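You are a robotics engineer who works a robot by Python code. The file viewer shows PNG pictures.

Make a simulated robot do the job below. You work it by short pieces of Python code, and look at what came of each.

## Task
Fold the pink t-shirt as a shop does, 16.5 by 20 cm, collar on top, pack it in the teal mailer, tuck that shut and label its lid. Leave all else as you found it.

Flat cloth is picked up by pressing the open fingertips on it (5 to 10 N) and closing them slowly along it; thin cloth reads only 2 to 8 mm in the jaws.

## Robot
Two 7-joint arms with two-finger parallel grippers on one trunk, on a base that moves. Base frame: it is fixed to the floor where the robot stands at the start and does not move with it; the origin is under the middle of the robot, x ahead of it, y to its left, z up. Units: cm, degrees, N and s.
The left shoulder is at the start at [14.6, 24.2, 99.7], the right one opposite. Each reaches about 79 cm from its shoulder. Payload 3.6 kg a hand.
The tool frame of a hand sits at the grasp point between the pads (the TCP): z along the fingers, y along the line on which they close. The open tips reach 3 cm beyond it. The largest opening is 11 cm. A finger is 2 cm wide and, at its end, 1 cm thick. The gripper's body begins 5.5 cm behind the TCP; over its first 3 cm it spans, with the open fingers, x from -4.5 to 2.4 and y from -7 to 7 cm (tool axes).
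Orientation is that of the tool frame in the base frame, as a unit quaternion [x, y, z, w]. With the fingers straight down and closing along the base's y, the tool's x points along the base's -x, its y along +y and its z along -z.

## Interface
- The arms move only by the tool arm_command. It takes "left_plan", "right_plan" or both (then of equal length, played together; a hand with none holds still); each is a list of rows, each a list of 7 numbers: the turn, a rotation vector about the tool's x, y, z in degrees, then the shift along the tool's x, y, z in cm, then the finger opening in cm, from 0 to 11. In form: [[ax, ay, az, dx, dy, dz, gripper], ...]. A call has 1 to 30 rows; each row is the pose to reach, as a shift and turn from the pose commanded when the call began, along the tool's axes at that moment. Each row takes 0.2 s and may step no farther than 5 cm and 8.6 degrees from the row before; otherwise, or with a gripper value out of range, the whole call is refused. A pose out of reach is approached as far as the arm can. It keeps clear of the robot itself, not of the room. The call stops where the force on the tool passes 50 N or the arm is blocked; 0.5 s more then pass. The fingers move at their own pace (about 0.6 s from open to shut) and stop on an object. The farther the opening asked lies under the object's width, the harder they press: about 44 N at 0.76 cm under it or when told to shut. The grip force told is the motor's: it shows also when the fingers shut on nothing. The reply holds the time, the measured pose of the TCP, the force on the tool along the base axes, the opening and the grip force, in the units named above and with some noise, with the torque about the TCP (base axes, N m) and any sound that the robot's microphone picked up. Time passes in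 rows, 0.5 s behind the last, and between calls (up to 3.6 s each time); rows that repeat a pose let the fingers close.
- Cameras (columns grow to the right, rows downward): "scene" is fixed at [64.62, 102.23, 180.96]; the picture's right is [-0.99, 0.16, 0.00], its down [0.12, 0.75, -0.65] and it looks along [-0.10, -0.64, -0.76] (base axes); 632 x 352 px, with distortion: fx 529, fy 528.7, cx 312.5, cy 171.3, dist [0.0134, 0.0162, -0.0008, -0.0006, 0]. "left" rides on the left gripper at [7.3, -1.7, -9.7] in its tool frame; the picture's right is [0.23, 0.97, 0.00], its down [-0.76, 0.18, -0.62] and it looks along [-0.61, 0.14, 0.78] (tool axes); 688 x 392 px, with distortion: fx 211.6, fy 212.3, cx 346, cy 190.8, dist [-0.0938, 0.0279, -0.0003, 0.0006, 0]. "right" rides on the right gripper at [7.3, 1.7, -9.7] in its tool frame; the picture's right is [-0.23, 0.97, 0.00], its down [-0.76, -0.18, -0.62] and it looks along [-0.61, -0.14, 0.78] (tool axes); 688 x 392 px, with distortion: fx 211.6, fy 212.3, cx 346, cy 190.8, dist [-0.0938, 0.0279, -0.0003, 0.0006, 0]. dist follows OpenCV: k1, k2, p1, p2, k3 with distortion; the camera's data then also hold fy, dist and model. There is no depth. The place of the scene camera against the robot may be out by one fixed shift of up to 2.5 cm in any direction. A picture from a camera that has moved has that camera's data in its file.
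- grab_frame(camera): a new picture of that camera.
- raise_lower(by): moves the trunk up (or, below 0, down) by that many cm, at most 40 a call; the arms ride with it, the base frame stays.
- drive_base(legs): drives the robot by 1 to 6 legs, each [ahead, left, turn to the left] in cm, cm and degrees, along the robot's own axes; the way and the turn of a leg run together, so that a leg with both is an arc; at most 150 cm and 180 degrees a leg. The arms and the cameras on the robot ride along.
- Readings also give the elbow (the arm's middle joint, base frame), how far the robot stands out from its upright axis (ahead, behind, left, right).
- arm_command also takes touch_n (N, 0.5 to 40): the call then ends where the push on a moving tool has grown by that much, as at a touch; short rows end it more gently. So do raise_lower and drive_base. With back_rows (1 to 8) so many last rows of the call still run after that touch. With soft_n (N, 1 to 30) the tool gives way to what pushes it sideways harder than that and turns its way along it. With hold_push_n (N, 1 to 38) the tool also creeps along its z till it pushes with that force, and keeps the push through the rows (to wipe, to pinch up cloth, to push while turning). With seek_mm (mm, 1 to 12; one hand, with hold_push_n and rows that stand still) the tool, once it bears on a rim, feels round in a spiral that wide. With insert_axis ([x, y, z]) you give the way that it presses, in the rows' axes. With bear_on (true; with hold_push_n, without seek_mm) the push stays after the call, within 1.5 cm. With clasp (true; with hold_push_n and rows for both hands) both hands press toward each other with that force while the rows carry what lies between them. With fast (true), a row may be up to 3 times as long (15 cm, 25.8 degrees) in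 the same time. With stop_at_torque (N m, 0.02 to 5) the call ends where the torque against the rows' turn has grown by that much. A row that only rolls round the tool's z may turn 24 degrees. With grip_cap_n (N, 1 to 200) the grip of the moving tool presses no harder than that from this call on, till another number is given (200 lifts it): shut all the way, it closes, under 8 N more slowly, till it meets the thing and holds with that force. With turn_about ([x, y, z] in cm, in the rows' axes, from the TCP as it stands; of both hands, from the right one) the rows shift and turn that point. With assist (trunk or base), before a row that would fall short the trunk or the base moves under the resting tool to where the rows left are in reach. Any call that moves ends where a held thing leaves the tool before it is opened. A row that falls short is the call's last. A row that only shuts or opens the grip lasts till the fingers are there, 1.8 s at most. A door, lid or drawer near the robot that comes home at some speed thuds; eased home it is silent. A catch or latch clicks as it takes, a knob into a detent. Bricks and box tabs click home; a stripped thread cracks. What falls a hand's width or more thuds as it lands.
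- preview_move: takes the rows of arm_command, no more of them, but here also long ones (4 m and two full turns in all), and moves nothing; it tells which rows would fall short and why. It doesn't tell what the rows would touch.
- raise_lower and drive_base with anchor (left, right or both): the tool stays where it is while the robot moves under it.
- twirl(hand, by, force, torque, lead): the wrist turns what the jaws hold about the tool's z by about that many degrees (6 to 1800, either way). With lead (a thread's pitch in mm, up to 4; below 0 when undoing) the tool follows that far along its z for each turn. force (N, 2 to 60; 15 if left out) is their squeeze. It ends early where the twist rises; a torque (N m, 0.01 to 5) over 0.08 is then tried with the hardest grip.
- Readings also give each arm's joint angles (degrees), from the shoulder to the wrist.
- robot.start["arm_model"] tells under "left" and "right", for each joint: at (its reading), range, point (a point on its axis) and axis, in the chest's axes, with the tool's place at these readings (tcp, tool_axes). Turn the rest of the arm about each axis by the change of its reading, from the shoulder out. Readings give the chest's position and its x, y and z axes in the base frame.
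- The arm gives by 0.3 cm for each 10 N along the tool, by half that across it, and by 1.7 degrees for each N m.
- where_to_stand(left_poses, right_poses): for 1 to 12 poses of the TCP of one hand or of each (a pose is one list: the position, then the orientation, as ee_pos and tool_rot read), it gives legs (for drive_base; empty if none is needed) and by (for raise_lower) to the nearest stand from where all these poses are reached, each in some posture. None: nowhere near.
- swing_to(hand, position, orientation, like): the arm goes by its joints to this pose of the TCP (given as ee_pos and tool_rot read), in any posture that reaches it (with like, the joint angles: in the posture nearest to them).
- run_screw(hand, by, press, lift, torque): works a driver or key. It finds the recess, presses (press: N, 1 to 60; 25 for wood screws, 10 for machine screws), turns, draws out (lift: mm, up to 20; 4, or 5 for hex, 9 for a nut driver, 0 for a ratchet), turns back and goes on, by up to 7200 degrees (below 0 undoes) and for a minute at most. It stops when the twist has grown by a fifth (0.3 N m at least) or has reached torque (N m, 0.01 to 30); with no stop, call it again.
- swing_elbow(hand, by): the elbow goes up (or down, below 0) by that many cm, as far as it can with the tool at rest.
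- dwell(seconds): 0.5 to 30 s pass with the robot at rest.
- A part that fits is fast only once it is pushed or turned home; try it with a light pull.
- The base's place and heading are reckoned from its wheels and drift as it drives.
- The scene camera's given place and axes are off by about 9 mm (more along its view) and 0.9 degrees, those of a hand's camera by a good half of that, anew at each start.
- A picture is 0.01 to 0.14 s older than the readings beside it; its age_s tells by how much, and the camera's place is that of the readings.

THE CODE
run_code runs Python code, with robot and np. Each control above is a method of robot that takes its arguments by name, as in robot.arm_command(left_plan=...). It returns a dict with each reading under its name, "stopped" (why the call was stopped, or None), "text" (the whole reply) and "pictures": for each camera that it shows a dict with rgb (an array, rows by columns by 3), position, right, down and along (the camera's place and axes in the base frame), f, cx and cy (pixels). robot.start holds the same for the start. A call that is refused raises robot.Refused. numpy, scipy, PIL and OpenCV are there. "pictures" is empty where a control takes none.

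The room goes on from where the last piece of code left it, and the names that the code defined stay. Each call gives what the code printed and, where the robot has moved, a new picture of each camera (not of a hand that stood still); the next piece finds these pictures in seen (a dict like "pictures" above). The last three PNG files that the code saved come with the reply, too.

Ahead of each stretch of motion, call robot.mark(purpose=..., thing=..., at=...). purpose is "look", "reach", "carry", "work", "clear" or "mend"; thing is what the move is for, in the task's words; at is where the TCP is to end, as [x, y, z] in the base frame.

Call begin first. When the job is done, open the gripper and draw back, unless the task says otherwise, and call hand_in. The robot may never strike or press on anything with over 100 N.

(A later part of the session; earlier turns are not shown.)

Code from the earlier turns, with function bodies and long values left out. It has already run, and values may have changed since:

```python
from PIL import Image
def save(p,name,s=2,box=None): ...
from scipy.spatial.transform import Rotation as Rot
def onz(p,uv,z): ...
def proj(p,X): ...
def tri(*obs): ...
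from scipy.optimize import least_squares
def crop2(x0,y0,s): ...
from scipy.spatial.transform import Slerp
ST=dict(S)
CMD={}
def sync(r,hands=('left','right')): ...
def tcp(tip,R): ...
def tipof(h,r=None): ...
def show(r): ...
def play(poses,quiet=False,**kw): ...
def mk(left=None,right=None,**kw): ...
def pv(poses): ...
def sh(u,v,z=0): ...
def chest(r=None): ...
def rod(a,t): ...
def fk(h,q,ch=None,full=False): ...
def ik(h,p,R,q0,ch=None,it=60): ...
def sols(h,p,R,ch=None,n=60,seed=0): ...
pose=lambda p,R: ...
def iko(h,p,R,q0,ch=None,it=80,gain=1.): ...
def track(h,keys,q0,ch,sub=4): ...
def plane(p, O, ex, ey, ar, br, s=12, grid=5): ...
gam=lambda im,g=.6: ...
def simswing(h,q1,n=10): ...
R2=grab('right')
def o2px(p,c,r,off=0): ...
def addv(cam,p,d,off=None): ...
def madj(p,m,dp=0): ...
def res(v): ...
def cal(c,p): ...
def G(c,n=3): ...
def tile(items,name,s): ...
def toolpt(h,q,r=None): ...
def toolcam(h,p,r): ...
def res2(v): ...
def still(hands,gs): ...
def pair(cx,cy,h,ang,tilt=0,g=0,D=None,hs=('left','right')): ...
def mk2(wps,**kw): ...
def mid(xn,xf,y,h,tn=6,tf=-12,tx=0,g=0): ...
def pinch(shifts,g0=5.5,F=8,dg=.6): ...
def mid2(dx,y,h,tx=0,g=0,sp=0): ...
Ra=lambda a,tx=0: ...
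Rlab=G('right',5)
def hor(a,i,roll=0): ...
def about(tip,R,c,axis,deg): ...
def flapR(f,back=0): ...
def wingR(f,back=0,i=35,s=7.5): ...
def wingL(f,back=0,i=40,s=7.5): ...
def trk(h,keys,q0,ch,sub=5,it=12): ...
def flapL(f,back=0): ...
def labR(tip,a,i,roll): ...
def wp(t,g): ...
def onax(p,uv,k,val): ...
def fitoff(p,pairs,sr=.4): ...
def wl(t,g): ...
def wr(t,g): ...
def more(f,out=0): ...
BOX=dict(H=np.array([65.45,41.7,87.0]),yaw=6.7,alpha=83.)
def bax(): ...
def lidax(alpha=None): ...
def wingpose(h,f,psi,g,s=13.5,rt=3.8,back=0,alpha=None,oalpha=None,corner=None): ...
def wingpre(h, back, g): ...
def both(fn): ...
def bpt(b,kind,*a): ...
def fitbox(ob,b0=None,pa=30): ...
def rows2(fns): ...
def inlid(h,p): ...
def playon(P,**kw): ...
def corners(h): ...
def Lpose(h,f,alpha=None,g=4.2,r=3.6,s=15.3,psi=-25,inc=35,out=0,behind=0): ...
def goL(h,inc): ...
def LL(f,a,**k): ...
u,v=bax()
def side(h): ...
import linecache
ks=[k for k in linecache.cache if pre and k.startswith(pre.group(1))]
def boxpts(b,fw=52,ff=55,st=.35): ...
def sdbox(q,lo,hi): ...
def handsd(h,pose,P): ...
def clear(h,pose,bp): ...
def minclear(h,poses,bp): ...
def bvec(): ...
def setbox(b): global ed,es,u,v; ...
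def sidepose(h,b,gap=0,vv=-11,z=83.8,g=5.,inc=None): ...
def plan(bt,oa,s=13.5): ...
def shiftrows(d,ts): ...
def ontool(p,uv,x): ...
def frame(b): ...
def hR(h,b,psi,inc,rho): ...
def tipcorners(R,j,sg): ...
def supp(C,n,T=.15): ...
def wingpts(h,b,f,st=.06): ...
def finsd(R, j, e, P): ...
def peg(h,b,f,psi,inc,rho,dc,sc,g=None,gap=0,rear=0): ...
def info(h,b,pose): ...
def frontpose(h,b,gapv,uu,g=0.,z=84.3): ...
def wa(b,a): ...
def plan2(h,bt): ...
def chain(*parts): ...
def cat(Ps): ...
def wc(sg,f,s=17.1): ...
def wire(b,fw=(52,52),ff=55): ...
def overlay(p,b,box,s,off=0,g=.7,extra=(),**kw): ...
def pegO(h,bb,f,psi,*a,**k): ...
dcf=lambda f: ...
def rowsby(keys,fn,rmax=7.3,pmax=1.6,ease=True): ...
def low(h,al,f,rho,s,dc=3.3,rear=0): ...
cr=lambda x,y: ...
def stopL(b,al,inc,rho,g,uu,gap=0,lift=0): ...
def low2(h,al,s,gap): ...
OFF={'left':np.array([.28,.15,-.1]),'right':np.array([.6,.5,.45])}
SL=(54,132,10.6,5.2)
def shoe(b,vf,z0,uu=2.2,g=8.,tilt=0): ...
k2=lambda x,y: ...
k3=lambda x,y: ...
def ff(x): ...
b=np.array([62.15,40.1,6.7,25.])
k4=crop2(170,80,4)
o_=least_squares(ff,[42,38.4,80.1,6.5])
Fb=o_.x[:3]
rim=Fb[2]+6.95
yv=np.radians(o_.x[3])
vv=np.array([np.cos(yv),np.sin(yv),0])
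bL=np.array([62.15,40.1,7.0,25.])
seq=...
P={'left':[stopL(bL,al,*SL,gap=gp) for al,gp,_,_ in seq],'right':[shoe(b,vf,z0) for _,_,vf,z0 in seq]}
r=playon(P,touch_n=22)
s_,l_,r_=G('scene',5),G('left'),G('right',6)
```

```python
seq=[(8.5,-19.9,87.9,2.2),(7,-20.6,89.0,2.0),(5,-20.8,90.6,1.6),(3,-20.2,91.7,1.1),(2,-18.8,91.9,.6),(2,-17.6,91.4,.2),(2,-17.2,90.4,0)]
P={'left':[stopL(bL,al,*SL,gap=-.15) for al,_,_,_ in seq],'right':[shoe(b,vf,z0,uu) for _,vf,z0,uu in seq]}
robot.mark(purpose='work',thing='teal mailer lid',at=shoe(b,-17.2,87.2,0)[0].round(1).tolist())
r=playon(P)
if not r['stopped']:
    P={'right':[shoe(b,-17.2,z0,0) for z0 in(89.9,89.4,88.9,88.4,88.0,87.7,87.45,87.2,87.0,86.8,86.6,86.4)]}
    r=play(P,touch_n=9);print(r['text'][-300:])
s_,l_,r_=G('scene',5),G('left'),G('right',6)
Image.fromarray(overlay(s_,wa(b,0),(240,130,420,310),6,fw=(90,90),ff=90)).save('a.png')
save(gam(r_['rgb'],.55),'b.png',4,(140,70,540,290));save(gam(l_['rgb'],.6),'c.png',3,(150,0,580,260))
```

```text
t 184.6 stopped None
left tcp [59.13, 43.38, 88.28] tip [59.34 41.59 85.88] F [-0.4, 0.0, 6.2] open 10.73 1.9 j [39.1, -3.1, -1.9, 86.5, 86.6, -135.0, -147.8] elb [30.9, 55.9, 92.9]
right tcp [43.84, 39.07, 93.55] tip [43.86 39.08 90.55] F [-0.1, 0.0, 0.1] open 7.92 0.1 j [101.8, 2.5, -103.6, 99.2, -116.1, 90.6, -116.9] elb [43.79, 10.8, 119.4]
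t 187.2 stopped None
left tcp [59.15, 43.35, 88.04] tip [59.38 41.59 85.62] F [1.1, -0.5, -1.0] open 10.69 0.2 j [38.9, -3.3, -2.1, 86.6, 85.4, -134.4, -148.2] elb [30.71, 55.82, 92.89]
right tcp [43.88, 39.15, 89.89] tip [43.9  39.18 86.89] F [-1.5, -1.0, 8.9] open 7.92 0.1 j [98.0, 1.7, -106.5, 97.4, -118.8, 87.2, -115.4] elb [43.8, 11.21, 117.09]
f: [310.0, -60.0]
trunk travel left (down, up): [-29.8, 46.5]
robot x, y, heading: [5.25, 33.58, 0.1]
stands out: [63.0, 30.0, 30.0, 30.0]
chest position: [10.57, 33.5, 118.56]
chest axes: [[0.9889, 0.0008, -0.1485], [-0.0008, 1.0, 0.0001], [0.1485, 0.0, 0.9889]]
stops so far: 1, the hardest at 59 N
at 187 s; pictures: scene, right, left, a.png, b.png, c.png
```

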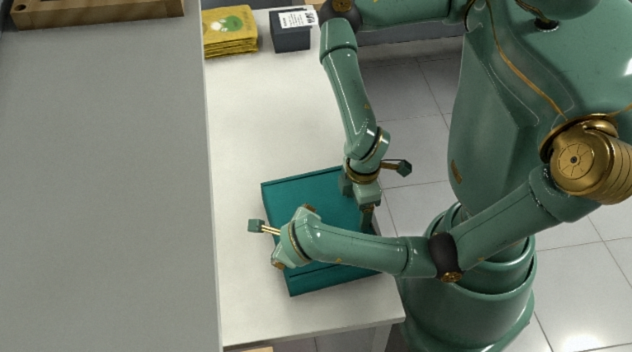

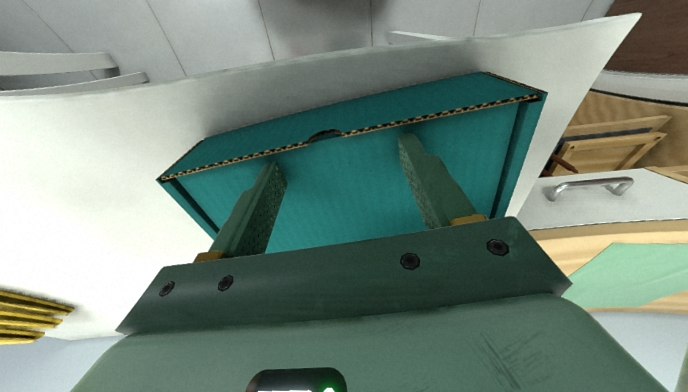

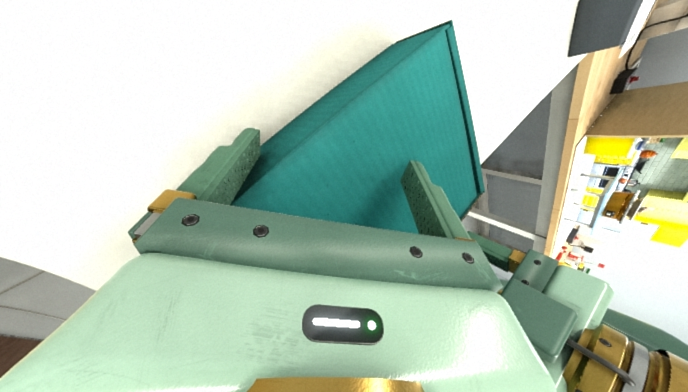

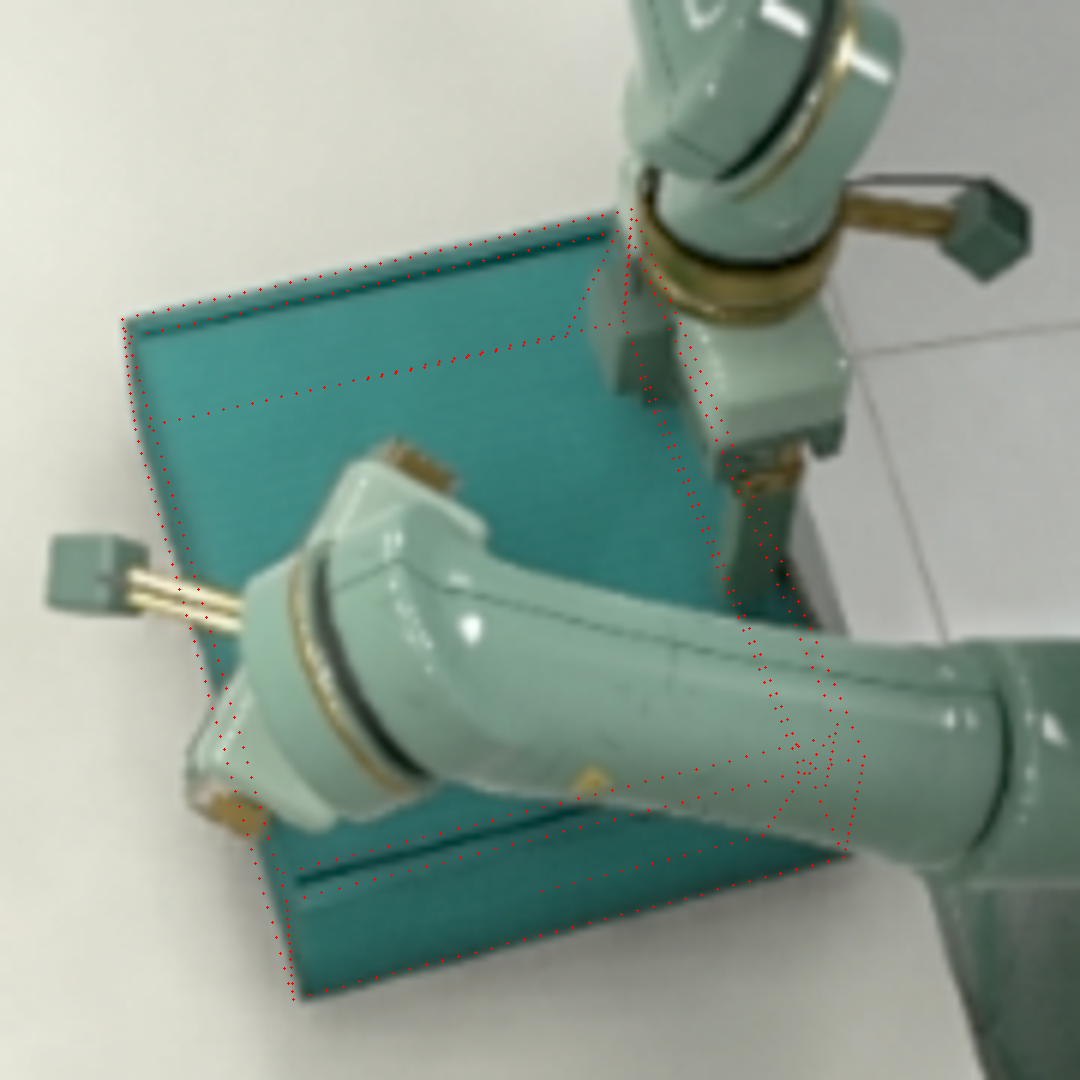

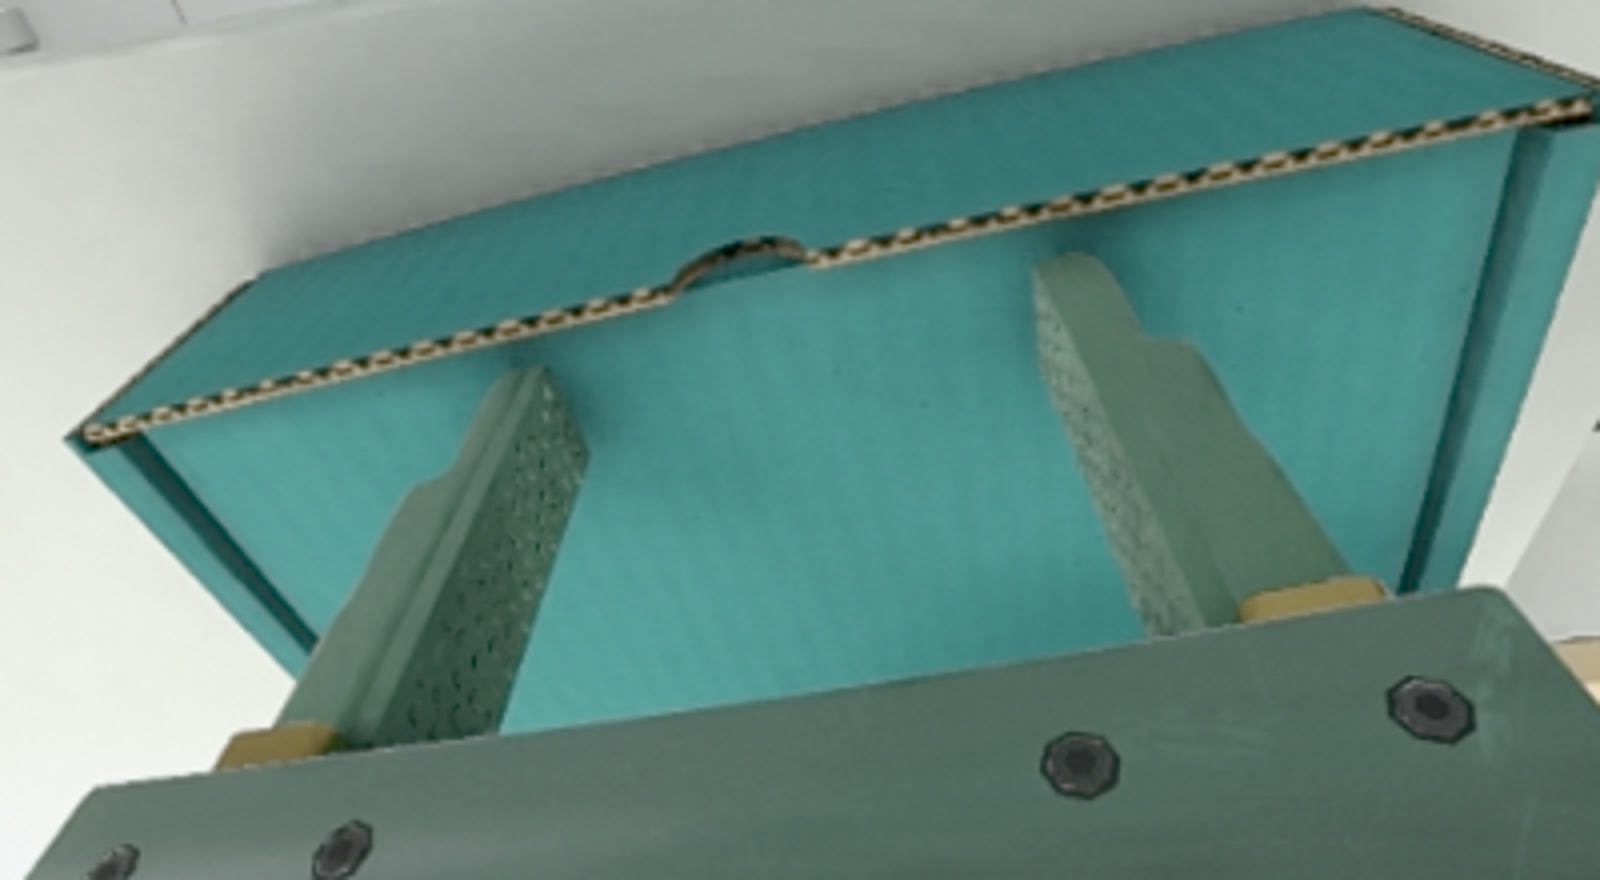

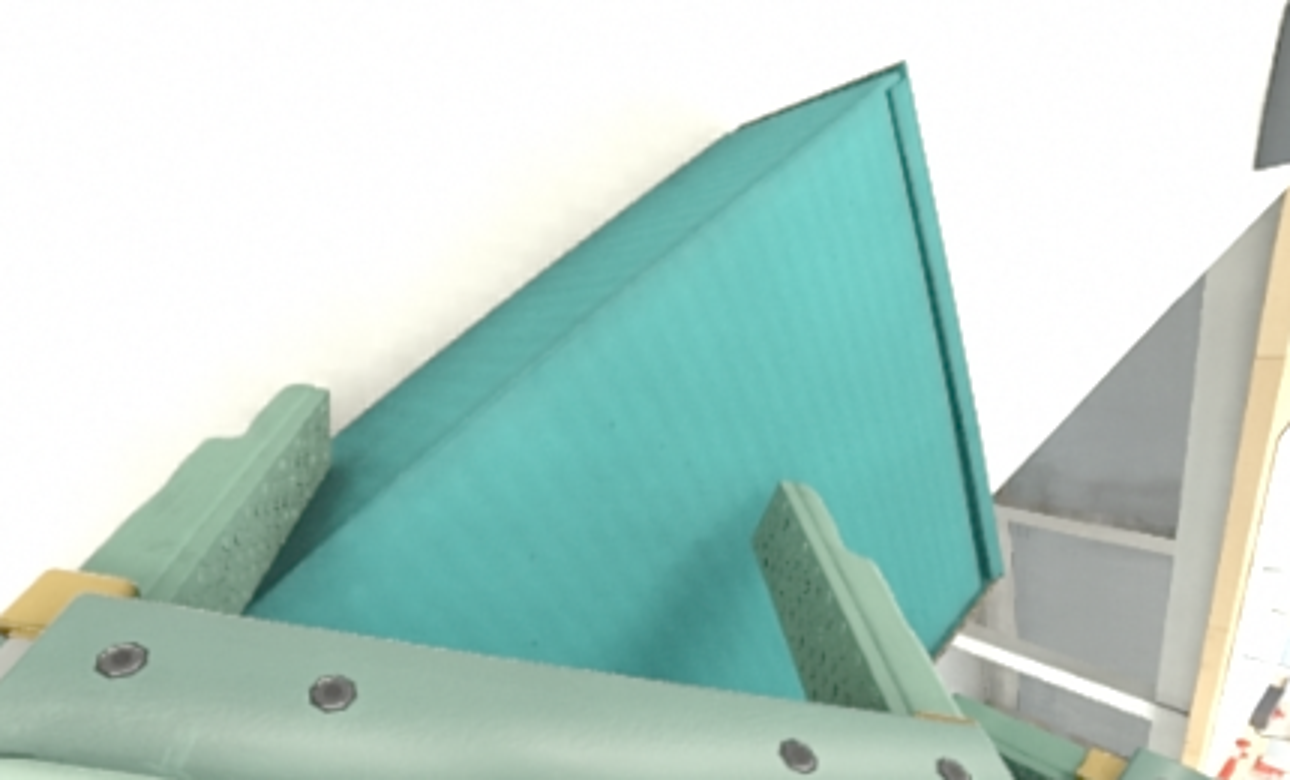

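```python
s_=G('scene',10)
save(s_,'a.png',12,(255,0,345,62))
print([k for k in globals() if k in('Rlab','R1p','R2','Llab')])
def around(p,X,w,h,s,name):
    q=proj(p,np.array(X,float))[0];print(name,q.round(1),p['position'].round(1));bx=(int(q[0]-w),int(q[1]-h),int(q[0]+w),int(q[1]+h));save(p,name,s,bx);return bx
bxR=around(Rlab,[46,-35,86],90,70,7,'b.png');print(bxR)
bx2=around(R2,[46,-35,86],60,50,9,'c.png');print(bx2)
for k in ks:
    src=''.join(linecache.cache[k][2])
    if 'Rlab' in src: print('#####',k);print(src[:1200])
```

```text
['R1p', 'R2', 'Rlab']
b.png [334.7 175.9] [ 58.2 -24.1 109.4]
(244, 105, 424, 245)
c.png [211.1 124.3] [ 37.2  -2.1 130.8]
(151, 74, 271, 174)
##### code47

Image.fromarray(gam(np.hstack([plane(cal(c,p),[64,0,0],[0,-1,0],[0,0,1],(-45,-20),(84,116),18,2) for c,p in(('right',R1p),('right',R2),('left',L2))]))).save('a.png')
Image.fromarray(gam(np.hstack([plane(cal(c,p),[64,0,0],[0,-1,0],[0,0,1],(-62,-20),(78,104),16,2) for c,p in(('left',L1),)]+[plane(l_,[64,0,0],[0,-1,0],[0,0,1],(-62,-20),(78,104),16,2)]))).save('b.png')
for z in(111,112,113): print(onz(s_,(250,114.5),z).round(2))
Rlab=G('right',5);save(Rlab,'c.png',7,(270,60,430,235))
at 187 s; pictures: a.png, b.png, c.png
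```

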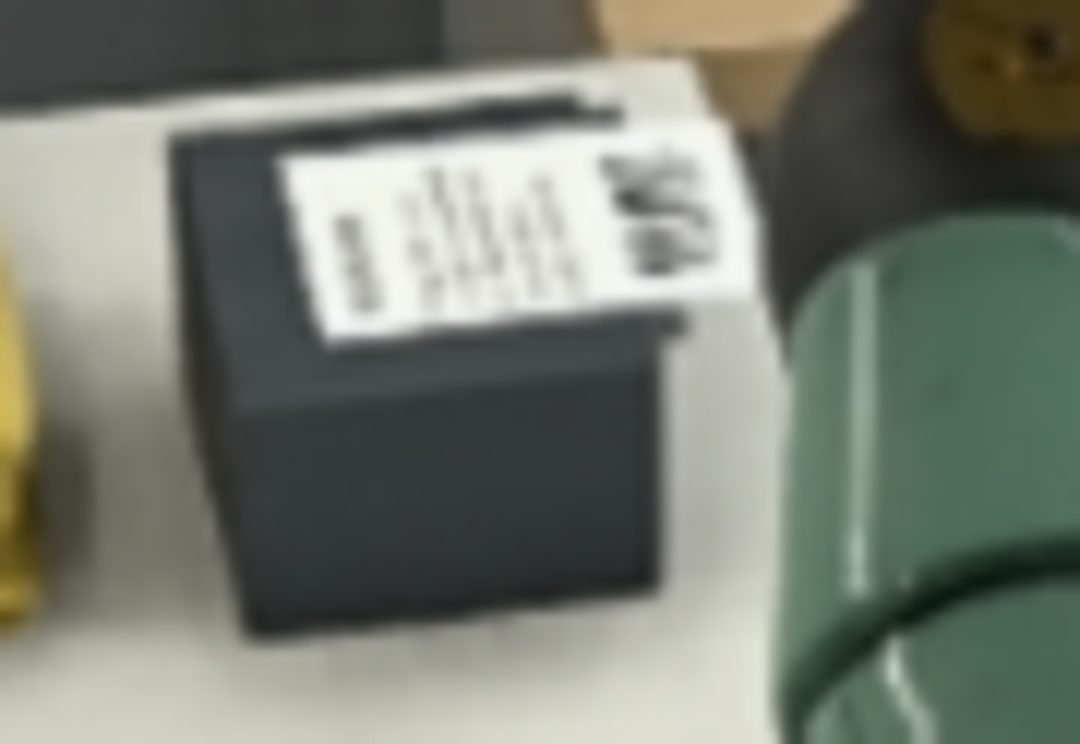

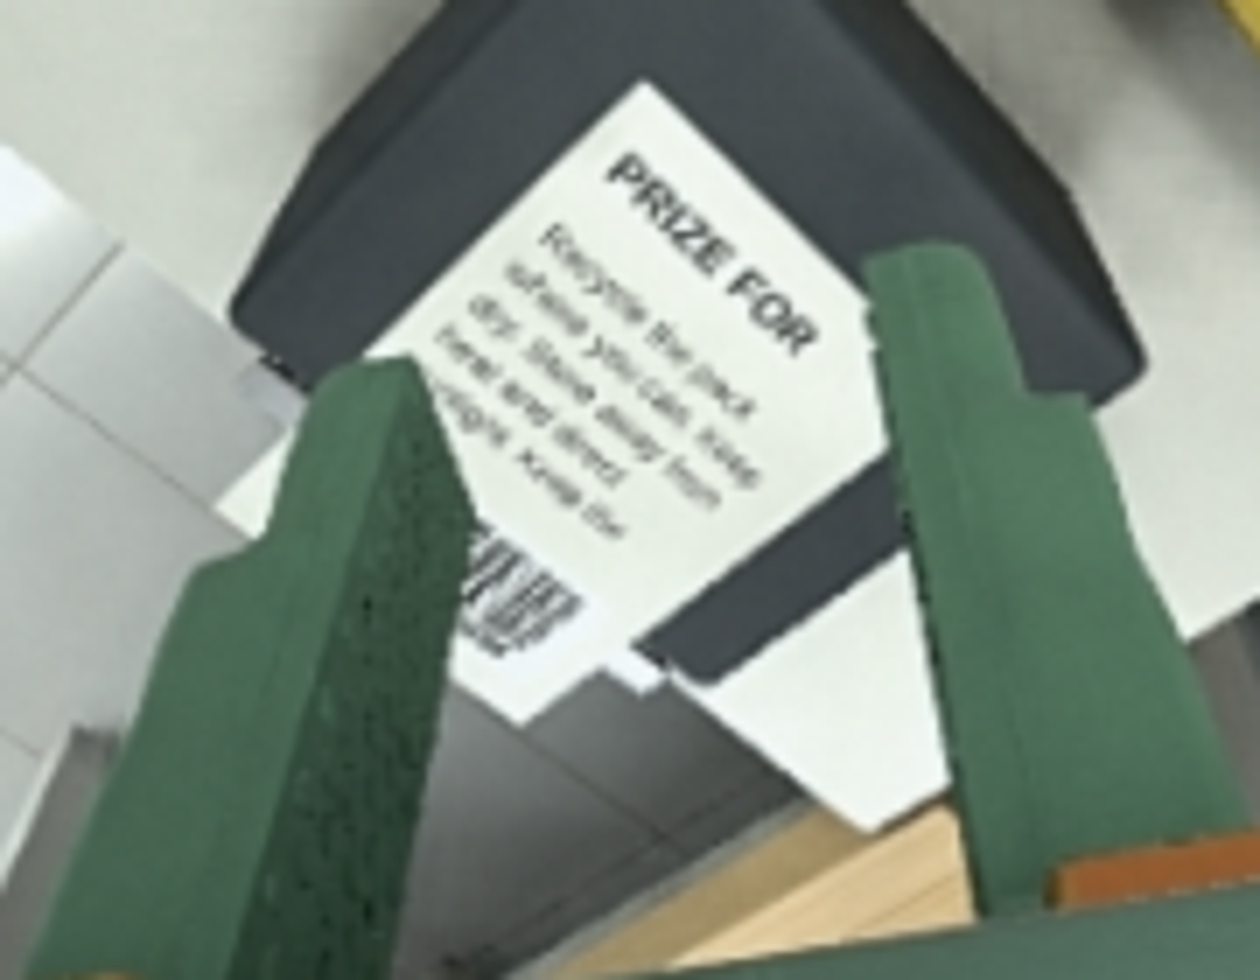

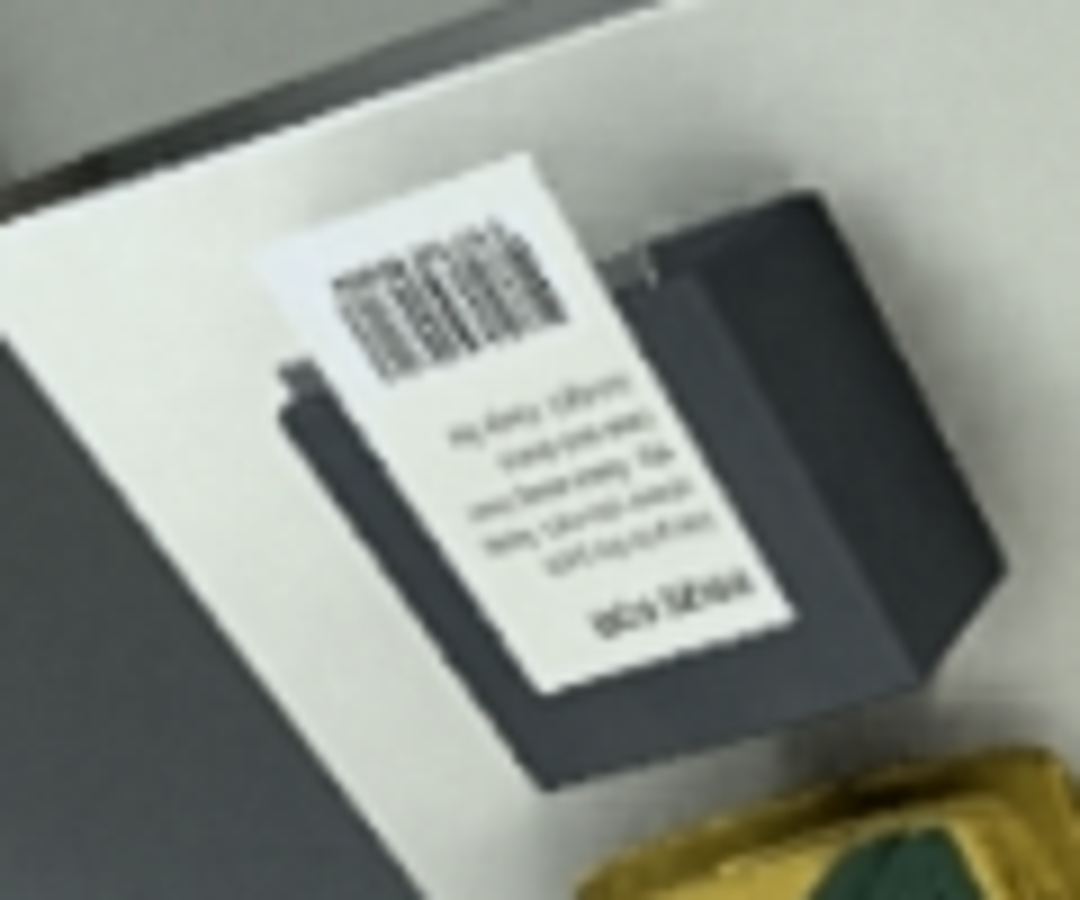

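```python
A=crop2(255,0,12);Bq=crop2(244,105,7);Cq=crop2(151,74,9)
R2c=cal('right',R2)
print('far +y',tri((s_,A(327,346)),(Rlab,Bq(642,78)),(R2c,Cq(798,617))))
print('far -y',tri((s_,A(275,157)),(R2c,Cq(541,697))))
print('near +y',tri((Rlab,Bq(216,503)),(R2c,Cq(528,151))))
print('near -y',tri((Rlab,Bq(521,727)),(R2c,Cq(247,250))))
print('bar +y',tri((s_,A(690,328)),(Rlab,Bq(262,362))))
print('bar -y',tri((s_,A(622,108)),(R2c,Cq(278,368))))
print('top far -y',tri((s_,A(168,135)),(Rlab,Bq(1146,365)),(R2c,Cq(545,792))))
print('bottom near +y',onz(s_,A(660,590),79.95),onz(R2c,Cq(818,190),79.95),'far',onz(s_,A(245,642),79.95),onz(R2c,Cq(1008,570),79.95))
for z in(87.5,88):
    print(z,[onz(Rlab,Bq(*q),z).round(2)[:2].tolist() for q in((642,78),(216,503),(521,727),(636,645),(228,320),(705,687))])
    print(z,[onz(R2c,Cq(*q),z).round(2)[:2].tolist() for q in((798,617),(541,697),(528,151),(247,250),(278,368),(278,412))])
```

```text
far +y (array([ 51.87, -29.1 ,  87.11]), [0.09, 0.22, 0.14])
far -y (array([ 52.1 , -36.89,  87.36]), [0.04, 0.04])
near +y (array([ 40.47, -29.46,  86.98]), [0.2, 0.2])
near -y (array([ 40.59, -37.15,  86.98]), [0.12, 0.12])
bar +y (array([ 43.24, -28.2 ,  87.03]), [0.43, 0.43])
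bar -y (array([ 43.05, -38.42,  86.93]), [0.01, 0.01])
top far -y (array([ 54.78, -38.57,  87.07]), [0.16, 0.29, 0.14])
bottom near +y [ 43.74319732 -27.74462936  79.95      ] [ 43.62410227 -27.39927393  79.95      ] far [ 54.38332637 -27.25766254  79.95      ] [ 54.32180312 -27.12884994  79.95      ]
87.5 [[52.16, -28.88], [41.03, -29.16], [41.09, -36.72], [44.37, -36.73], [44.26, -27.09], [44.62, -38.43]]
87.5 [[51.67, -28.98], [52.02, -36.74], [40.37, -29.34], [40.53, -36.88], [42.99, -37.94], [43.88, -38.64]]
88 [[52.3, -28.77], [41.43, -29.05], [41.48, -36.43], [44.68, -36.44], [44.58, -27.02], [44.93, -38.1]]
88 [[51.5, -28.66], [51.85, -36.32], [40.33, -29.01], [40.5, -36.46], [42.93, -37.52], [43.8, -38.21]]
at 187 s; pictures: none, as the robot has not moved
```

```python
b=np.array([62.0,40.1,6.7,0.]);setbox(b);LC=bpt(b,'b',-9.95,0,86.9);print('lid centre',LC.round(2))
def T(tip,R): return (tcp(tip,R),R)
for roll in(-90,90):
    keys=[tuple(CMD['right'][:2]),(CMD['right'][0]+[0,-2,5],CMD['right'][1]),T([46,12,95],hor(75,45,roll)),T([43,-15,93],hor(40,15,roll)),T([38,-33,87.3],hor(0,0,roll)),T([42.5,-33,87.3],hor(0,0,roll)),T([41,-32,94],hor(5,0,roll)),T([47,-5,95],hor(55,8,roll)),T(LC-8*u+[0,0,6],hor(96.7,15,roll)),T(LC-4*u+[0,0,1.7],hor(96.7,15,roll))]
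    print(roll);track('right',keys,ST['right_joint angles'],None,sub=6)
Rl=hR('left',b,0,90,90)[0]
track('left',[tuple(CMD['left'][:2]),T(LC+7*u+[0,0,8],Rl),T(LC+4*u,Rl),T(LC,Rl)],ST['left_joint angles'],None)
print(np.degrees((CMD['left'][1].inv()*Rl).magnitude()))
```

```text
lid centre [52.12 38.94 86.9 ]
-90
    [44. 39. 90.] [  95.    3. -105.   97. -122.   90. -118.] 0.0 26 [ 44.  11. 116.]
    [44. 37. 95.] [ 102.    7. -102.  103. -117.   93. -119.] 0.0 30 [ 44.   8. 120.]
    [45. 10. 97.] [  75.   81.  -81.  125.  -84.   52. -149.] 0.0 19 [ 20. -21. 116.]
    [ 41. -17.  94.] [ 159.  141. -134.   95.  -86.   87. -172.] 7.6 0 [  3. -12.  97.]
    [ 35. -33.  87.] [ 169.  147. -117.   72.  -82.   75. -172.] 11.1 0 [  6. -10.  94.]
    [ 40. -33.  87.] [ 170.  147. -123.   70.  -79.   69. -172.] 9.8 0 [  6. -10.  94.]
    [ 38. -32.  94.] [ 169.  147. -118.   79.  -83.   75. -172.] 7.1 0 [  6. -10.  94.]
    [45. -7. 95.] [ 170.  142. -147.   98.  -86.   91. -172.] 8.3 0 [  7. -11.  95.]
    [53. 28. 94.] [  43.   29.  -41.   88.  -89.   79. -172.] 4.9 0 [30. -4. 97.]
    [53. 32. 89.] [  42.   24.  -45.   82.  -89.   74. -172.] 6.0 0 [31. -2. 95.]
90
    [44. 39. 90.] [  95.    3. -105.   97. -122.   90. -118.] 0.0 26 [ 44.  11. 116.]
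    [44. 37. 95.] [ 102.    7. -102.  103. -117.   93. -119.] 0.0 30 [ 44.   8. 120.]
    [45. 10. 97.] [ 156.   78. -147.  122. -164.  -52. -147.] 25.6 0 [ 19. -21. 124.]
    [ 41. -17.  94.] [ 121.  115. -138.   93. -164.  -62. -172.] 7.8 0 [  3. -20. 112.]
    [ 35. -33.  87.] [ 150.  139. -141.   67. -164.  -63. -172.] 10.4 0 [  0. -13.  99.]
    [ 40. -33.  87.] [ 156.  136. -147.   65. -164.  -59. -172.] 11.3 0 [  3. -14.  99.]
    [ 38. -32.  94.] [ 142.  133. -137.   77. -164.  -56. -172.] 8.8 0 [ -0. -15. 103.]
    [45. -7. 95.] [ 140.  108. -147.   98. -164.  -66. -172.] 10.2 0 [  8. -21. 111.]
    [53. 28. 94.] [  84.   40. -105.   86. -164.  -53. -172.] 8.0 0 [ 37.  -8. 111.]
    [53. 32. 89.] [  77.   33. -103.   80. -164.  -50. -172.] 9.8 0 [ 38.  -5. 108.]
    [59. 44. 88.] [  49.   24.  -37.   86.   98.  -99. -150.] 0.0 22 [33. 69. 97.]
    [51. 46. 98.] [  91.   33.  -83.  107.  123. -116.  -62.] 0.0 37 [ 40.  72. 115.]
    [52. 43. 90.] [  83.   28.  -88.  100.  110. -106.  -67.] 0.0 44 [ 40.  70. 111.]
    [52. 39. 90.] [  83.   21.  -88.   95.  110. -107.  -65.] 0.0 44 [ 42.  66. 111.]
54.56007175263221
at 187 s; pictures: none, as the robot has not moved
```

```python
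for roll in(-90,90):
    for nm,(p,R) in(('label',T([42.5,-33,87.3],hor(0,0,roll))),('lid',T(LC-4*u+[0,0,1.7],hor(96.7,15,roll)))):
        S=sols('right',p,R,None,80);seenq=[];print(roll,nm)
        for m,q,el in S:
            if all(np.abs(q-x).max()>50 for x in seenq): seenq.append(q);print('   ',round(m),q.round(),el.round())
```

```text
-90 label
    62 [  0.  85. -65.  68.  57.  88.  82.] [ 13. -22. 113.]
    44 [  31.   21.   99.   68.  105. -120.   36.] [23. -5. 92.]
    41 [-25.  83. -34.  68. -79. -83. -47.] [ 11. -21. 112.]
    39 [-27.  46.  31.  68. -20.  54. 133.] [  3. -14. 100.]
    26 [  20.   21.   86.   68. -132.  104.  146.] [18. -4. 91.]
    23 [ -7.  29.  56.  68. 141. -70.  13.] [ 7. -8. 93.]
    12 [  62.   84. -135.   68.   62.   96.   79.] [ 16. -21. 113.]
    5 [ 161.  142. -139.   68.  -45.   58.  145.] [  4. -11.  96.]
    3 [ 69.  42. 144.  68. 101. 157.  69.] [ 31. -13. 105.]
    0 [ -29.   48.   28.   68. -164.  -54.  -23.] [  3. -15. 101.]
    0 [155.  98. 147.  68.  53.  83.  85.] [ 11. -21. 112.]
    0 [155.  98. 147.  68. -79. -83. -47.] [ 11. -21. 112.]
    0 [  71.   82. -147.   68.  -55.  -99.  -42.] [ 16. -21. 114.]
    0 [ 46.  26. 116.  68. 164. 141. 110.] [28. -6. 96.]
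-90 lid
    38 [ 35.  15. -29.  82. 123. -89.  41.] [29.  3. 92.]
    28 [  87.   30. -119.   82.    1.   48.  130.] [ 40.  -4. 111.]
    20 [  92.   27. -127.   82. -143.  -50.  -32.] [ 41.  -3. 113.]
    9 [  32.    7.  -17.   82. -126.  102.  163.] [27.  7. 91.]
    3 [ 50.  29. -59.  82. -74.  64. 169.] [32. -4. 98.]
    0 [ 66.  34. -86.  82. 164. -51.   5.] [ 36.  -6. 104.]
    0 [  33.  -23.   21.   82.  111. -151.   65.] [27. 21. 93.]
90 label
    54 [-11.  31.  52.  68. -68.  65. -27.] [ 6. -9. 94.]
    42 [  36.   85. -105.   68.   60.   92. -100.] [ 14. -22. 113.]
    39 [  16.   21.   82.   68. -125.   99.  -31.] [17. -4. 90.]
    37 [-29.  48.  29.  68. -13.  54. -51.] [  3. -15. 101.]
    37 [ 22.  85. -89.  68. -68. -91. 135.] [ 14. -22. 113.]
    30 [-36.  79. -16.  68. -88. -78. 132.] [ 10. -21. 111.]
    30 [-36.  78. -15.  68.  47.  77. -91.] [ 10. -21. 111.]
    25 [  22.   20.   89.   68.  111. -108. -147.] [19. -4. 91.]
    5 [  67.   40.  142.   68.  104.  158. -109.] [ 31. -12. 105.]
    3 [ 163.  144. -135.   68.  -52.   60.  -32.] [  4. -11.  96.]
    2 [168.  96. 130.  68. -74. -86. 134.] [ 12. -21. 113.]
    0 [ 46.  26. 116.  68. 164. 141. -70.] [28. -6. 96.]
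    0 [  71.   44.  147.   68.   48. -155. -161.] [ 30. -14. 106.]
    0 [155.  98. 147.  68.  53.  83. -95.] [ 11. -21. 112.]
    0 [  71.   82. -147.   68.  -55.  -99.  138.] [ 16. -21. 113.]
    0 [ -29.   48.   28.   68. -164.  -54.  157.] [  3. -15. 101.]
90 lid
    57 [ 63.  34. -81.  82. -48.  53. -20.] [ 35.  -6. 103.]
    41 [  37.   18.  -33.   82. -105.   85.  -11.] [29.  1. 93.]
    33 [  35.   15.  -28.   82.  123.  -89. -139.] [28.  3. 92.]
    27 [  88.   30. -120.   82.    2.   48.  -51.] [ 40.  -4. 112.]
    9 [  87.   30. -119.   82. -155.  -48.  155.] [ 40.  -4. 111.]
    0 [  30.  -12.    6.   82. -164.  131.  -38.] [26. 15. 91.]
    0 [  33.  -23.   21.   82.  111. -151. -115.] [27. 21. 93.]
at 187 s; pictures: none, as the robot has not moved
```

```python
p0,R0_,_=CMD['right']
cands={'a':[T([45,16,96],hor(75,62,-35)),T([43,-10,94],hor(48,32,30)),T([38,-29,89.5],hor(12,8,78))],
 'b':[T([46,14,96],hor(45,68,-50)),T([44,-12,94],hor(30,38,20)),T([38,-29,89.5],hor(8,9,75))],
 'c':[T([45,14,96],hor(90,65,-10)),T([43,-12,94],hor(50,35,45)),T([38,-29,89.5],hor(12,9,80))]}
back=[T([42.5,-33,87.3],hor(0,0,90)),T([41,-32,94],hor(5,0,90)),T([47,-5,95],hor(55,8,90)),T(LC-8*u+[0,0,6],hor(96.7,15,90)),T(LC-4*u+[0,0,1.7],hor(96.7,15,90))]
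for k,c in cands.items():
    keys=[(p0,R0_),(p0+[0,-3,5],R0_)]+c+[T([37.5,-33,87.3],hor(0,0,90))]
    print(k,[round(np.degrees((a[1].inv()*d[1]).magnitude())) for a,d in zip(keys[:-1],keys[1:])])
    track('right',keys+(back if k=='a' else []),ST['right_joint angles'],None,sub=8)
    P=mk(right=[(p,R,4.) for p,R in keys[1:]],step=4.5,rstep=8.)
    pv(P)
```

```text
a [0, 81, 91, 72, 19]
    [44. 39. 90.] [  95.    3. -105.   97. -122.   90. -118.] 0.0 26 [ 44.  11. 116.]
    [44. 36. 95.] [ 102.    9. -102.  105. -117.   93. -119.] 0.0 32 [ 44.   7. 120.]
    [45. 15. 99.] [  85.   68.  -81.  131. -111.   75.  -69.] 0.0 13 [ 27. -18. 115.]
    [ 41. -12.  96.] [ 62. 108. -89. 109. -21.  45. -90.] 0.0 35 [  7. -21. 122.]
    [ 35. -30.  90.] [  24.   96.  -95.   79.   45.   92. -109.] 0.0 51 [ 12. -22. 119.]
    [ 34. -33.  87.] [   6.   87.  -81.   70.   56.  102. -104.] 0.0 60 [ 13. -22. 114.]
    [ 40. -33.  87.] [  7.  85. -72.  68.  57.  89. -98.] 0.0 62 [ 13. -22. 113.]
    [ 38. -32.  94.] [  8.  98. -77.  79.  54.  95. -99.] 0.0 49 [ 13. -22. 120.]
    [45. -7. 95.] [ 19.  94. -56.  98.   6.  66. -68.] 0.0 46 [ 14. -22. 119.]
    [53. 28. 94.] [ 60.  39. -68.  88. -60.  61. -12.] 0.0 56 [ 33.  -8. 103.]
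    [53. 32. 89.] [ 56.  32. -70.  82. -61.  58. -14.] 0.0 55 [ 34.  -5. 100.]
37 rows: right hand would fall short: row 21, 22, 23, 24, 25, 26, 27, 28, 29, 30 (row 21: joint 7 at its end (1 is at the shoulder); short by 1.4 cm and 218.0 degrees; another posture of the arm reaches the last pose; with assist the robot looks for a place from which the rows are in reach)
b [0, 94, 87, 72, 20]
    [44. 39. 90.] [  95.    3. -105.   97. -122.   90. -118.] 0.0 26 [ 44.  11. 116.]
    [44. 36. 95.] [ 102.    9. -102.  105. -117.   93. -119.] 0.0 32 [ 44.   7. 120.]
    [45. 13. 99.] [  94.   66.  -89.  136. -127.   82.  -46.] 0.0 8 [ 28. -18. 117.]
    [ 42. -13.  96.] [ 75. 113. -96. 118. -42.  25. -59.] 0.0 26 [  4. -21. 122.]
    [ 35. -29.  90.] [  31.   98. -101.   84.   50.   87. -114.] 0.0 46 [ 11. -22. 120.]
    [ 34. -33.  87.] [   6.   87.  -82.   70.   56.  102. -104.] 0.0 60 [ 13. -22. 114.]
38 rows: right hand would fall short: row 21, 22, 23, 24, 25, 26, 27, 28, 29, 30 (row 21: joint 5, 7 at its end (1 is at the shoulder); short by 1.3 cm and 102.0 degrees; another posture of the arm reaches the last pose; with assist the robot looks for a place from which the rows are in reach)
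c [0, 90, 94, 65, 19]
    [44. 39. 90.] [  95.    3. -105.   97. -122.   90. -118.] 0.0 26 [ 44.  11. 116.]
    [44. 36. 95.] [ 102.    9. -102.  105. -117.   93. -119.] 0.0 32 [ 44.   7. 120.]
    [45. 13. 99.] [  86.   67.  -80.  125. -105.   83.  -68.] 0.0 19 [ 27. -18. 116.]
    [ 41. -14.  96.] [ 61. 107. -86. 104. -28.  51. -73.] 0.0 40 [  8. -21. 122.]
    [ 35. -30.  90.] [  25.   97.  -96.   79.   45.   90. -106.] 0.0 50 [ 12. -22. 119.]
    [ 34. -33.  87.] [   6.   87.  -81.   70.   56.  102. -104.] 0.0 60 [ 13. -22. 114.]
37 rows: right hand would fall short: row 21, 22, 23, 24, 25, 26, 27, 28, 29, 30 (row 21: joint 7 at its end (1 is at the shoulder); short by 1.3 cm and 199.0 degrees; another posture of the arm reaches the last pose; with assist the robot looks for a place from which the rows are in reach)
at 187 s; pictures: scene
```

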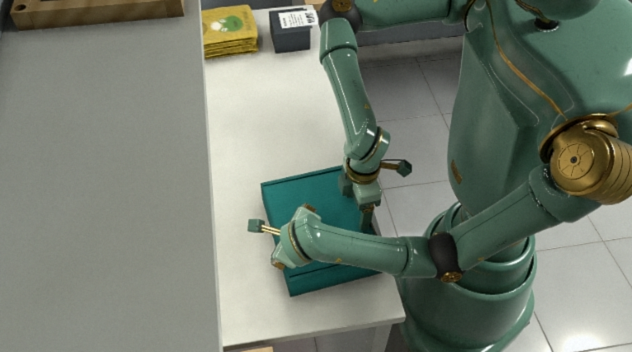

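```python
pg,Rg=T([36.5,-33,87.6],hor(0,0,90))
q0,_,_=iko('right',p0+[-1,-8,7],R0_,ST['right_joint angles'],None,40,gain=0)
print(q0.round())
for qs in([6,87,-81,70,56,102,-104],[-11,31,52,68,-68,65,-27],[-29,48,29,68,-13,54,-51],[36,85,-105,68,60,92,-100]):
    q1,e=ik('right',pg,Rg,np.array(qs,float),None);print('to',q1.round(),round(e,2))
    for t in np.linspace(0,1,7):
        p,Rm,pts,_=fk('right',q0+(q1-q0)*t,None,True);print('    tip',(p+3*Rm[:,2]).round(),'z',Rm[:,2].round(1),'wrist',pts[5].round(),'elb',pts[3].round())
for c in([T([45,16,96],hor(85,50,-15)),T([44,-8,95],hor(72,16,50)),T([39,-27,90],hor(25,3,86))],[T([45,16,96],hor(80,55,-25)),T([44,-8,95],hor(68,22,40)),T([39,-27,90],hor(25,4,82))]):
    keys=[(p0,R0_),(p0+[0,-3,5],R0_)]+c+[(pg,Rg)]
    print([round(np.degrees((a[1].inv()*d[1]).magnitude())) for a,d in zip(keys[:-1],keys[1:])])
    P=mk(right=[(p,R,4.) for p,R in keys[1:]],step=4.5,rstep=8.);pv(P)
```

```text
[ 107.   18. -104.  115. -114.   91. -118.]
to [   5.   88.  -82.   71.   56.  104. -106.] 0.0
    tip [43. 31. 94.] z [ 0.  0. -1.] wrist [ 43.  31. 116.] elb [ 43.   2. 122.]
    tip [34. 28. 91.] z [-0.7  0.2 -0.7] wrist [ 48.  24. 107.] elb [ 41.  -4. 114.]
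    tip [31. 26. 94.] z [-0.8  0.6 -0.1] wrist [49. 14. 97.] elb [ 35.  -9. 107.]
    tip [36. 21. 94.] z [-0.4  0.9  0.4] wrist [45.  2. 87.] elb [ 28. -14. 104.]
    tip [42.  9. 90.] z [0.3 0.8 0.4] wrist [ 35. -10.  80.] elb [ 21. -18. 104.]
    tip [ 42. -11.  85.] z [0.8 0.5 0.2] wrist [ 24. -22.  81.] elb [ 15. -20. 108.]
    tip [ 36. -33.  88.] z [ 1. -0. -0.] wrist [ 15. -33.  88.] elb [ 13. -22. 114.]
to [-19.  29.  57.  71. -66.  71. -30.] 0.01
    tip [43. 31. 94.] z [ 0.  0. -1.] wrist [ 43.  31. 116.] elb [ 43.   2. 122.]
    tip [41. 40. 99.] z [-0.3  0.5 -0.8] wrist [ 47.  29. 118.] elb [ 42.   1. 112.]
    tip [ 47.  40. 106.] z [-0.3  0.9 -0.4] wrist [ 54.  21. 116.] elb [ 38.  -0. 103.]
    tip [ 56.  30. 106.] z [-0.  1. -0.] wrist [ 57.   8. 107.] elb [32. -2. 96.]
    tip [61. 11. 99.] z [0.5 0.9 0.2] wrist [51. -8. 95.] elb [22. -4. 92.]
    tip [ 54. -12.  90.] z [0.9 0.5 0.1] wrist [ 36. -22.  87.] elb [12. -6. 91.]
    tip [ 37. -33.  88.] z [ 1. -0. -0.] wrist [ 15. -33.  88.] elb [ 2. -8. 94.]
to [-39.  44.  35.  71. -13.  59. -53.] 0.01
    tip [43. 31. 94.] z [ 0.  0. -1.] wrist [ 43.  31. 116.] elb [ 43.   2. 122.]
    tip [38. 38. 97.] z [-0.4  0.5 -0.8] wrist [ 48.  28. 114.] elb [ 41.   0. 111.]
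    tip [ 42.  39. 101.] z [-0.5  0.8 -0.3] wrist [ 52.  20. 107.] elb [ 36.  -3. 101.]
    tip [ 50.  29. 100.] z [-0.1  1.   0.2] wrist [52.  8. 96.] elb [27. -5. 94.]
    tip [54. 11. 93.] z [0.5 0.8 0.3] wrist [44. -7. 86.] elb [16. -8. 93.]
    tip [ 49. -11.  86.] z [0.9 0.5 0.2] wrist [ 30. -21.  82.] elb [  6. -11.  96.]
    tip [ 37. -33.  88.] z [ 1.  0. -0.] wrist [ 15. -33.  88.] elb [ -1. -14. 102.]
to [  30.   88. -109.   71.   57.  106. -106.] 0.01
    tip [43. 31. 94.] z [ 0.  0. -1.] wrist [ 43.  31. 116.] elb [ 43.   2. 122.]
    tip [35. 26. 91.] z [-0.6  0.1 -0.8] wrist [ 49.  23. 108.] elb [ 41.  -4. 115.]
    tip [32. 24. 93.] z [-0.8  0.5 -0.2] wrist [50. 13. 98.] elb [ 36.  -9. 110.]
    tip [36. 20. 94.] z [-0.5  0.8  0.3] wrist [46.  2. 89.] elb [ 30. -14. 107.]
    tip [43.  9. 91.] z [0.2 0.9 0.4] wrist [ 38. -11.  82.] elb [ 24. -18. 107.]
    tip [ 44. -10.  86.] z [0.8 0.6 0.2] wrist [ 26. -23.  82.] elb [ 18. -20. 109.]
    tip [ 36. -33.  88.] z [ 1. -0. -0.] wrist [ 15. -33.  88.] elb [ 13. -22. 114.]
[0, 94, 80, 64, 26]
37 rows: right hand would fall short: row 22 (row 22: joint 7 at its end (1 is at the shoulder); short by 1.9 cm and 255.0 degrees; another posture of the arm reaches the last pose; with assist the robot looks for a place from which the rows are in reach)
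[0, 88, 79, 68, 27]
37 rows: right hand would fall short: row 22 (row 22: joint 7 at its end (1 is at the shoulder); short by 1.8 cm and 253.0 degrees; another posture of the arm reaches the last pose; with assist the robot looks for a place from which the rows are in reach)
at 187 s; pictures: scene
```

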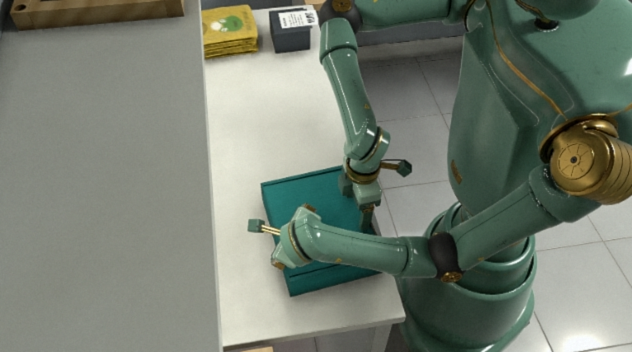

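```python
def torows(h,poses):
    p0,R0,_=CMD[h];out=[];prev=np.zeros(3)
    for p,R,g in poses:
        rv=np.degrees((R0.inv()*R).as_rotvec());a=np.linalg.norm(rv)
        if a>1e-6:
            alt=rv*(1-360/a)
            if np.linalg.norm(alt-prev)<np.linalg.norm(rv-prev): rv=alt
        prev=rv;out.append([float(x) for x in list(rv)+list(R0.inv().apply(p-p0))+[min(11,max(0,g))]])
    return out
p0,R0_,_=CMD['right']
pg,Rg=T([36.0,-32.7,88.0],hor(1,0,90))
WR=[(p0+[0,-1.5,4.5],R0_,7.5)]+[(*T(t,R),g) for t,R,g in(([45,16,97],hor(75,62,-35),6),([43,-9,95],hor(50,31,32),4.5),([37,-28,90.5],hor(14,8,78),3.6))]+[(pg,Rg,3.4)]
PR=mk(right=WR,step=4.4,rstep=7.8);n=len(PR['right'])
pl,Rl0,_=CMD['left'];Rl=hR('left',b,0,90,90)[0];sl=Slerp([0,1],Rot.concatenate([Rl0,Rl]))
WL=[(pl+.8*v+[0,0,1.2],Rl0,10.7),(pl+.8*v+1.5*u+[0,0,6.5],sl(.2),9),(tcp(LC+10*u+[0,0,8.5],Rl),Rl,1.5)]
PL=mk(left=WL,step=2.4,rstep=6)
bp=boxpts(b,90,90);print(n,len(PL['left']),[float(min(clear('left',p,bp)['body'][0],clear('left',p,bp)['lid'][0])) for p in PL['left']])
print([float(min(min(clear('right',p,bp)['body']),min(clear('right',p,bp)['lid']))) for p in PR['right'][:14]])
P={'right':PR['right'],'left':(PL['left']+[PL['left'][-1]]*n)[:n]}
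r=pv(P)
```

```text
37 13 [0.5, 0.5, 1.4, 2.8, 3.9, 4.9, 5.9, 6.7, 7.4, 7.9, 8.3, 8.5, 8.5]
[1.6, 4.2, 5.1, 5.8, 6.4, 7.1, 7.9, 8.8, 10.0, 11.1, 12.3, 13.5, 14.8, 16.2]
37 rows: every row is in reach
at 187 s; pictures: scene
```

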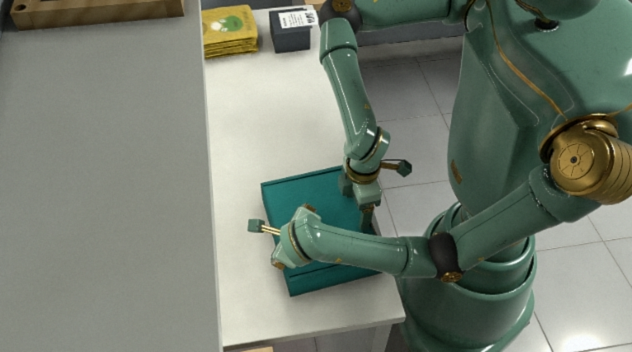

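```python
robot.mark(purpose='reach',thing='label',at=pg.round(1).tolist())
r=play(P);sync(r,['right'])
s_,l_,r_=G('scene',6),G('left',4),G('right',6)
save(gam(s_['rgb']),'a.png',5,(240,140,420,310));save(gam(r_['rgb'],.8),'b.png',6,(240,60,460,230));save(s_,'c.png',8,(255,0,385,80))
```

```text
t 195.7 stopped None
left tcp [50.9, 48.55, 98.42] tip [50.9  48.53 95.42] F [0.3, 0.1, 0.0] open 1.47 0.2 j [74.4, 33.9, -61.3, 109.6, 130.0, -140.9, -50.2] elb [38.01, 73.0, 108.41]
right tcp [32.97, -32.76, 87.94] tip [ 35.97 -32.71  87.93] F [0.8, -0.9, 0.9] open 3.42 0.1 j [65.5, 87.5, -147.4, 71.4, 55.9, 109.4, -107.9] elb [13.69, -21.8, 114.71]
at 196 s; pictures: scene, right, left, a.png, b.png, c.png
```

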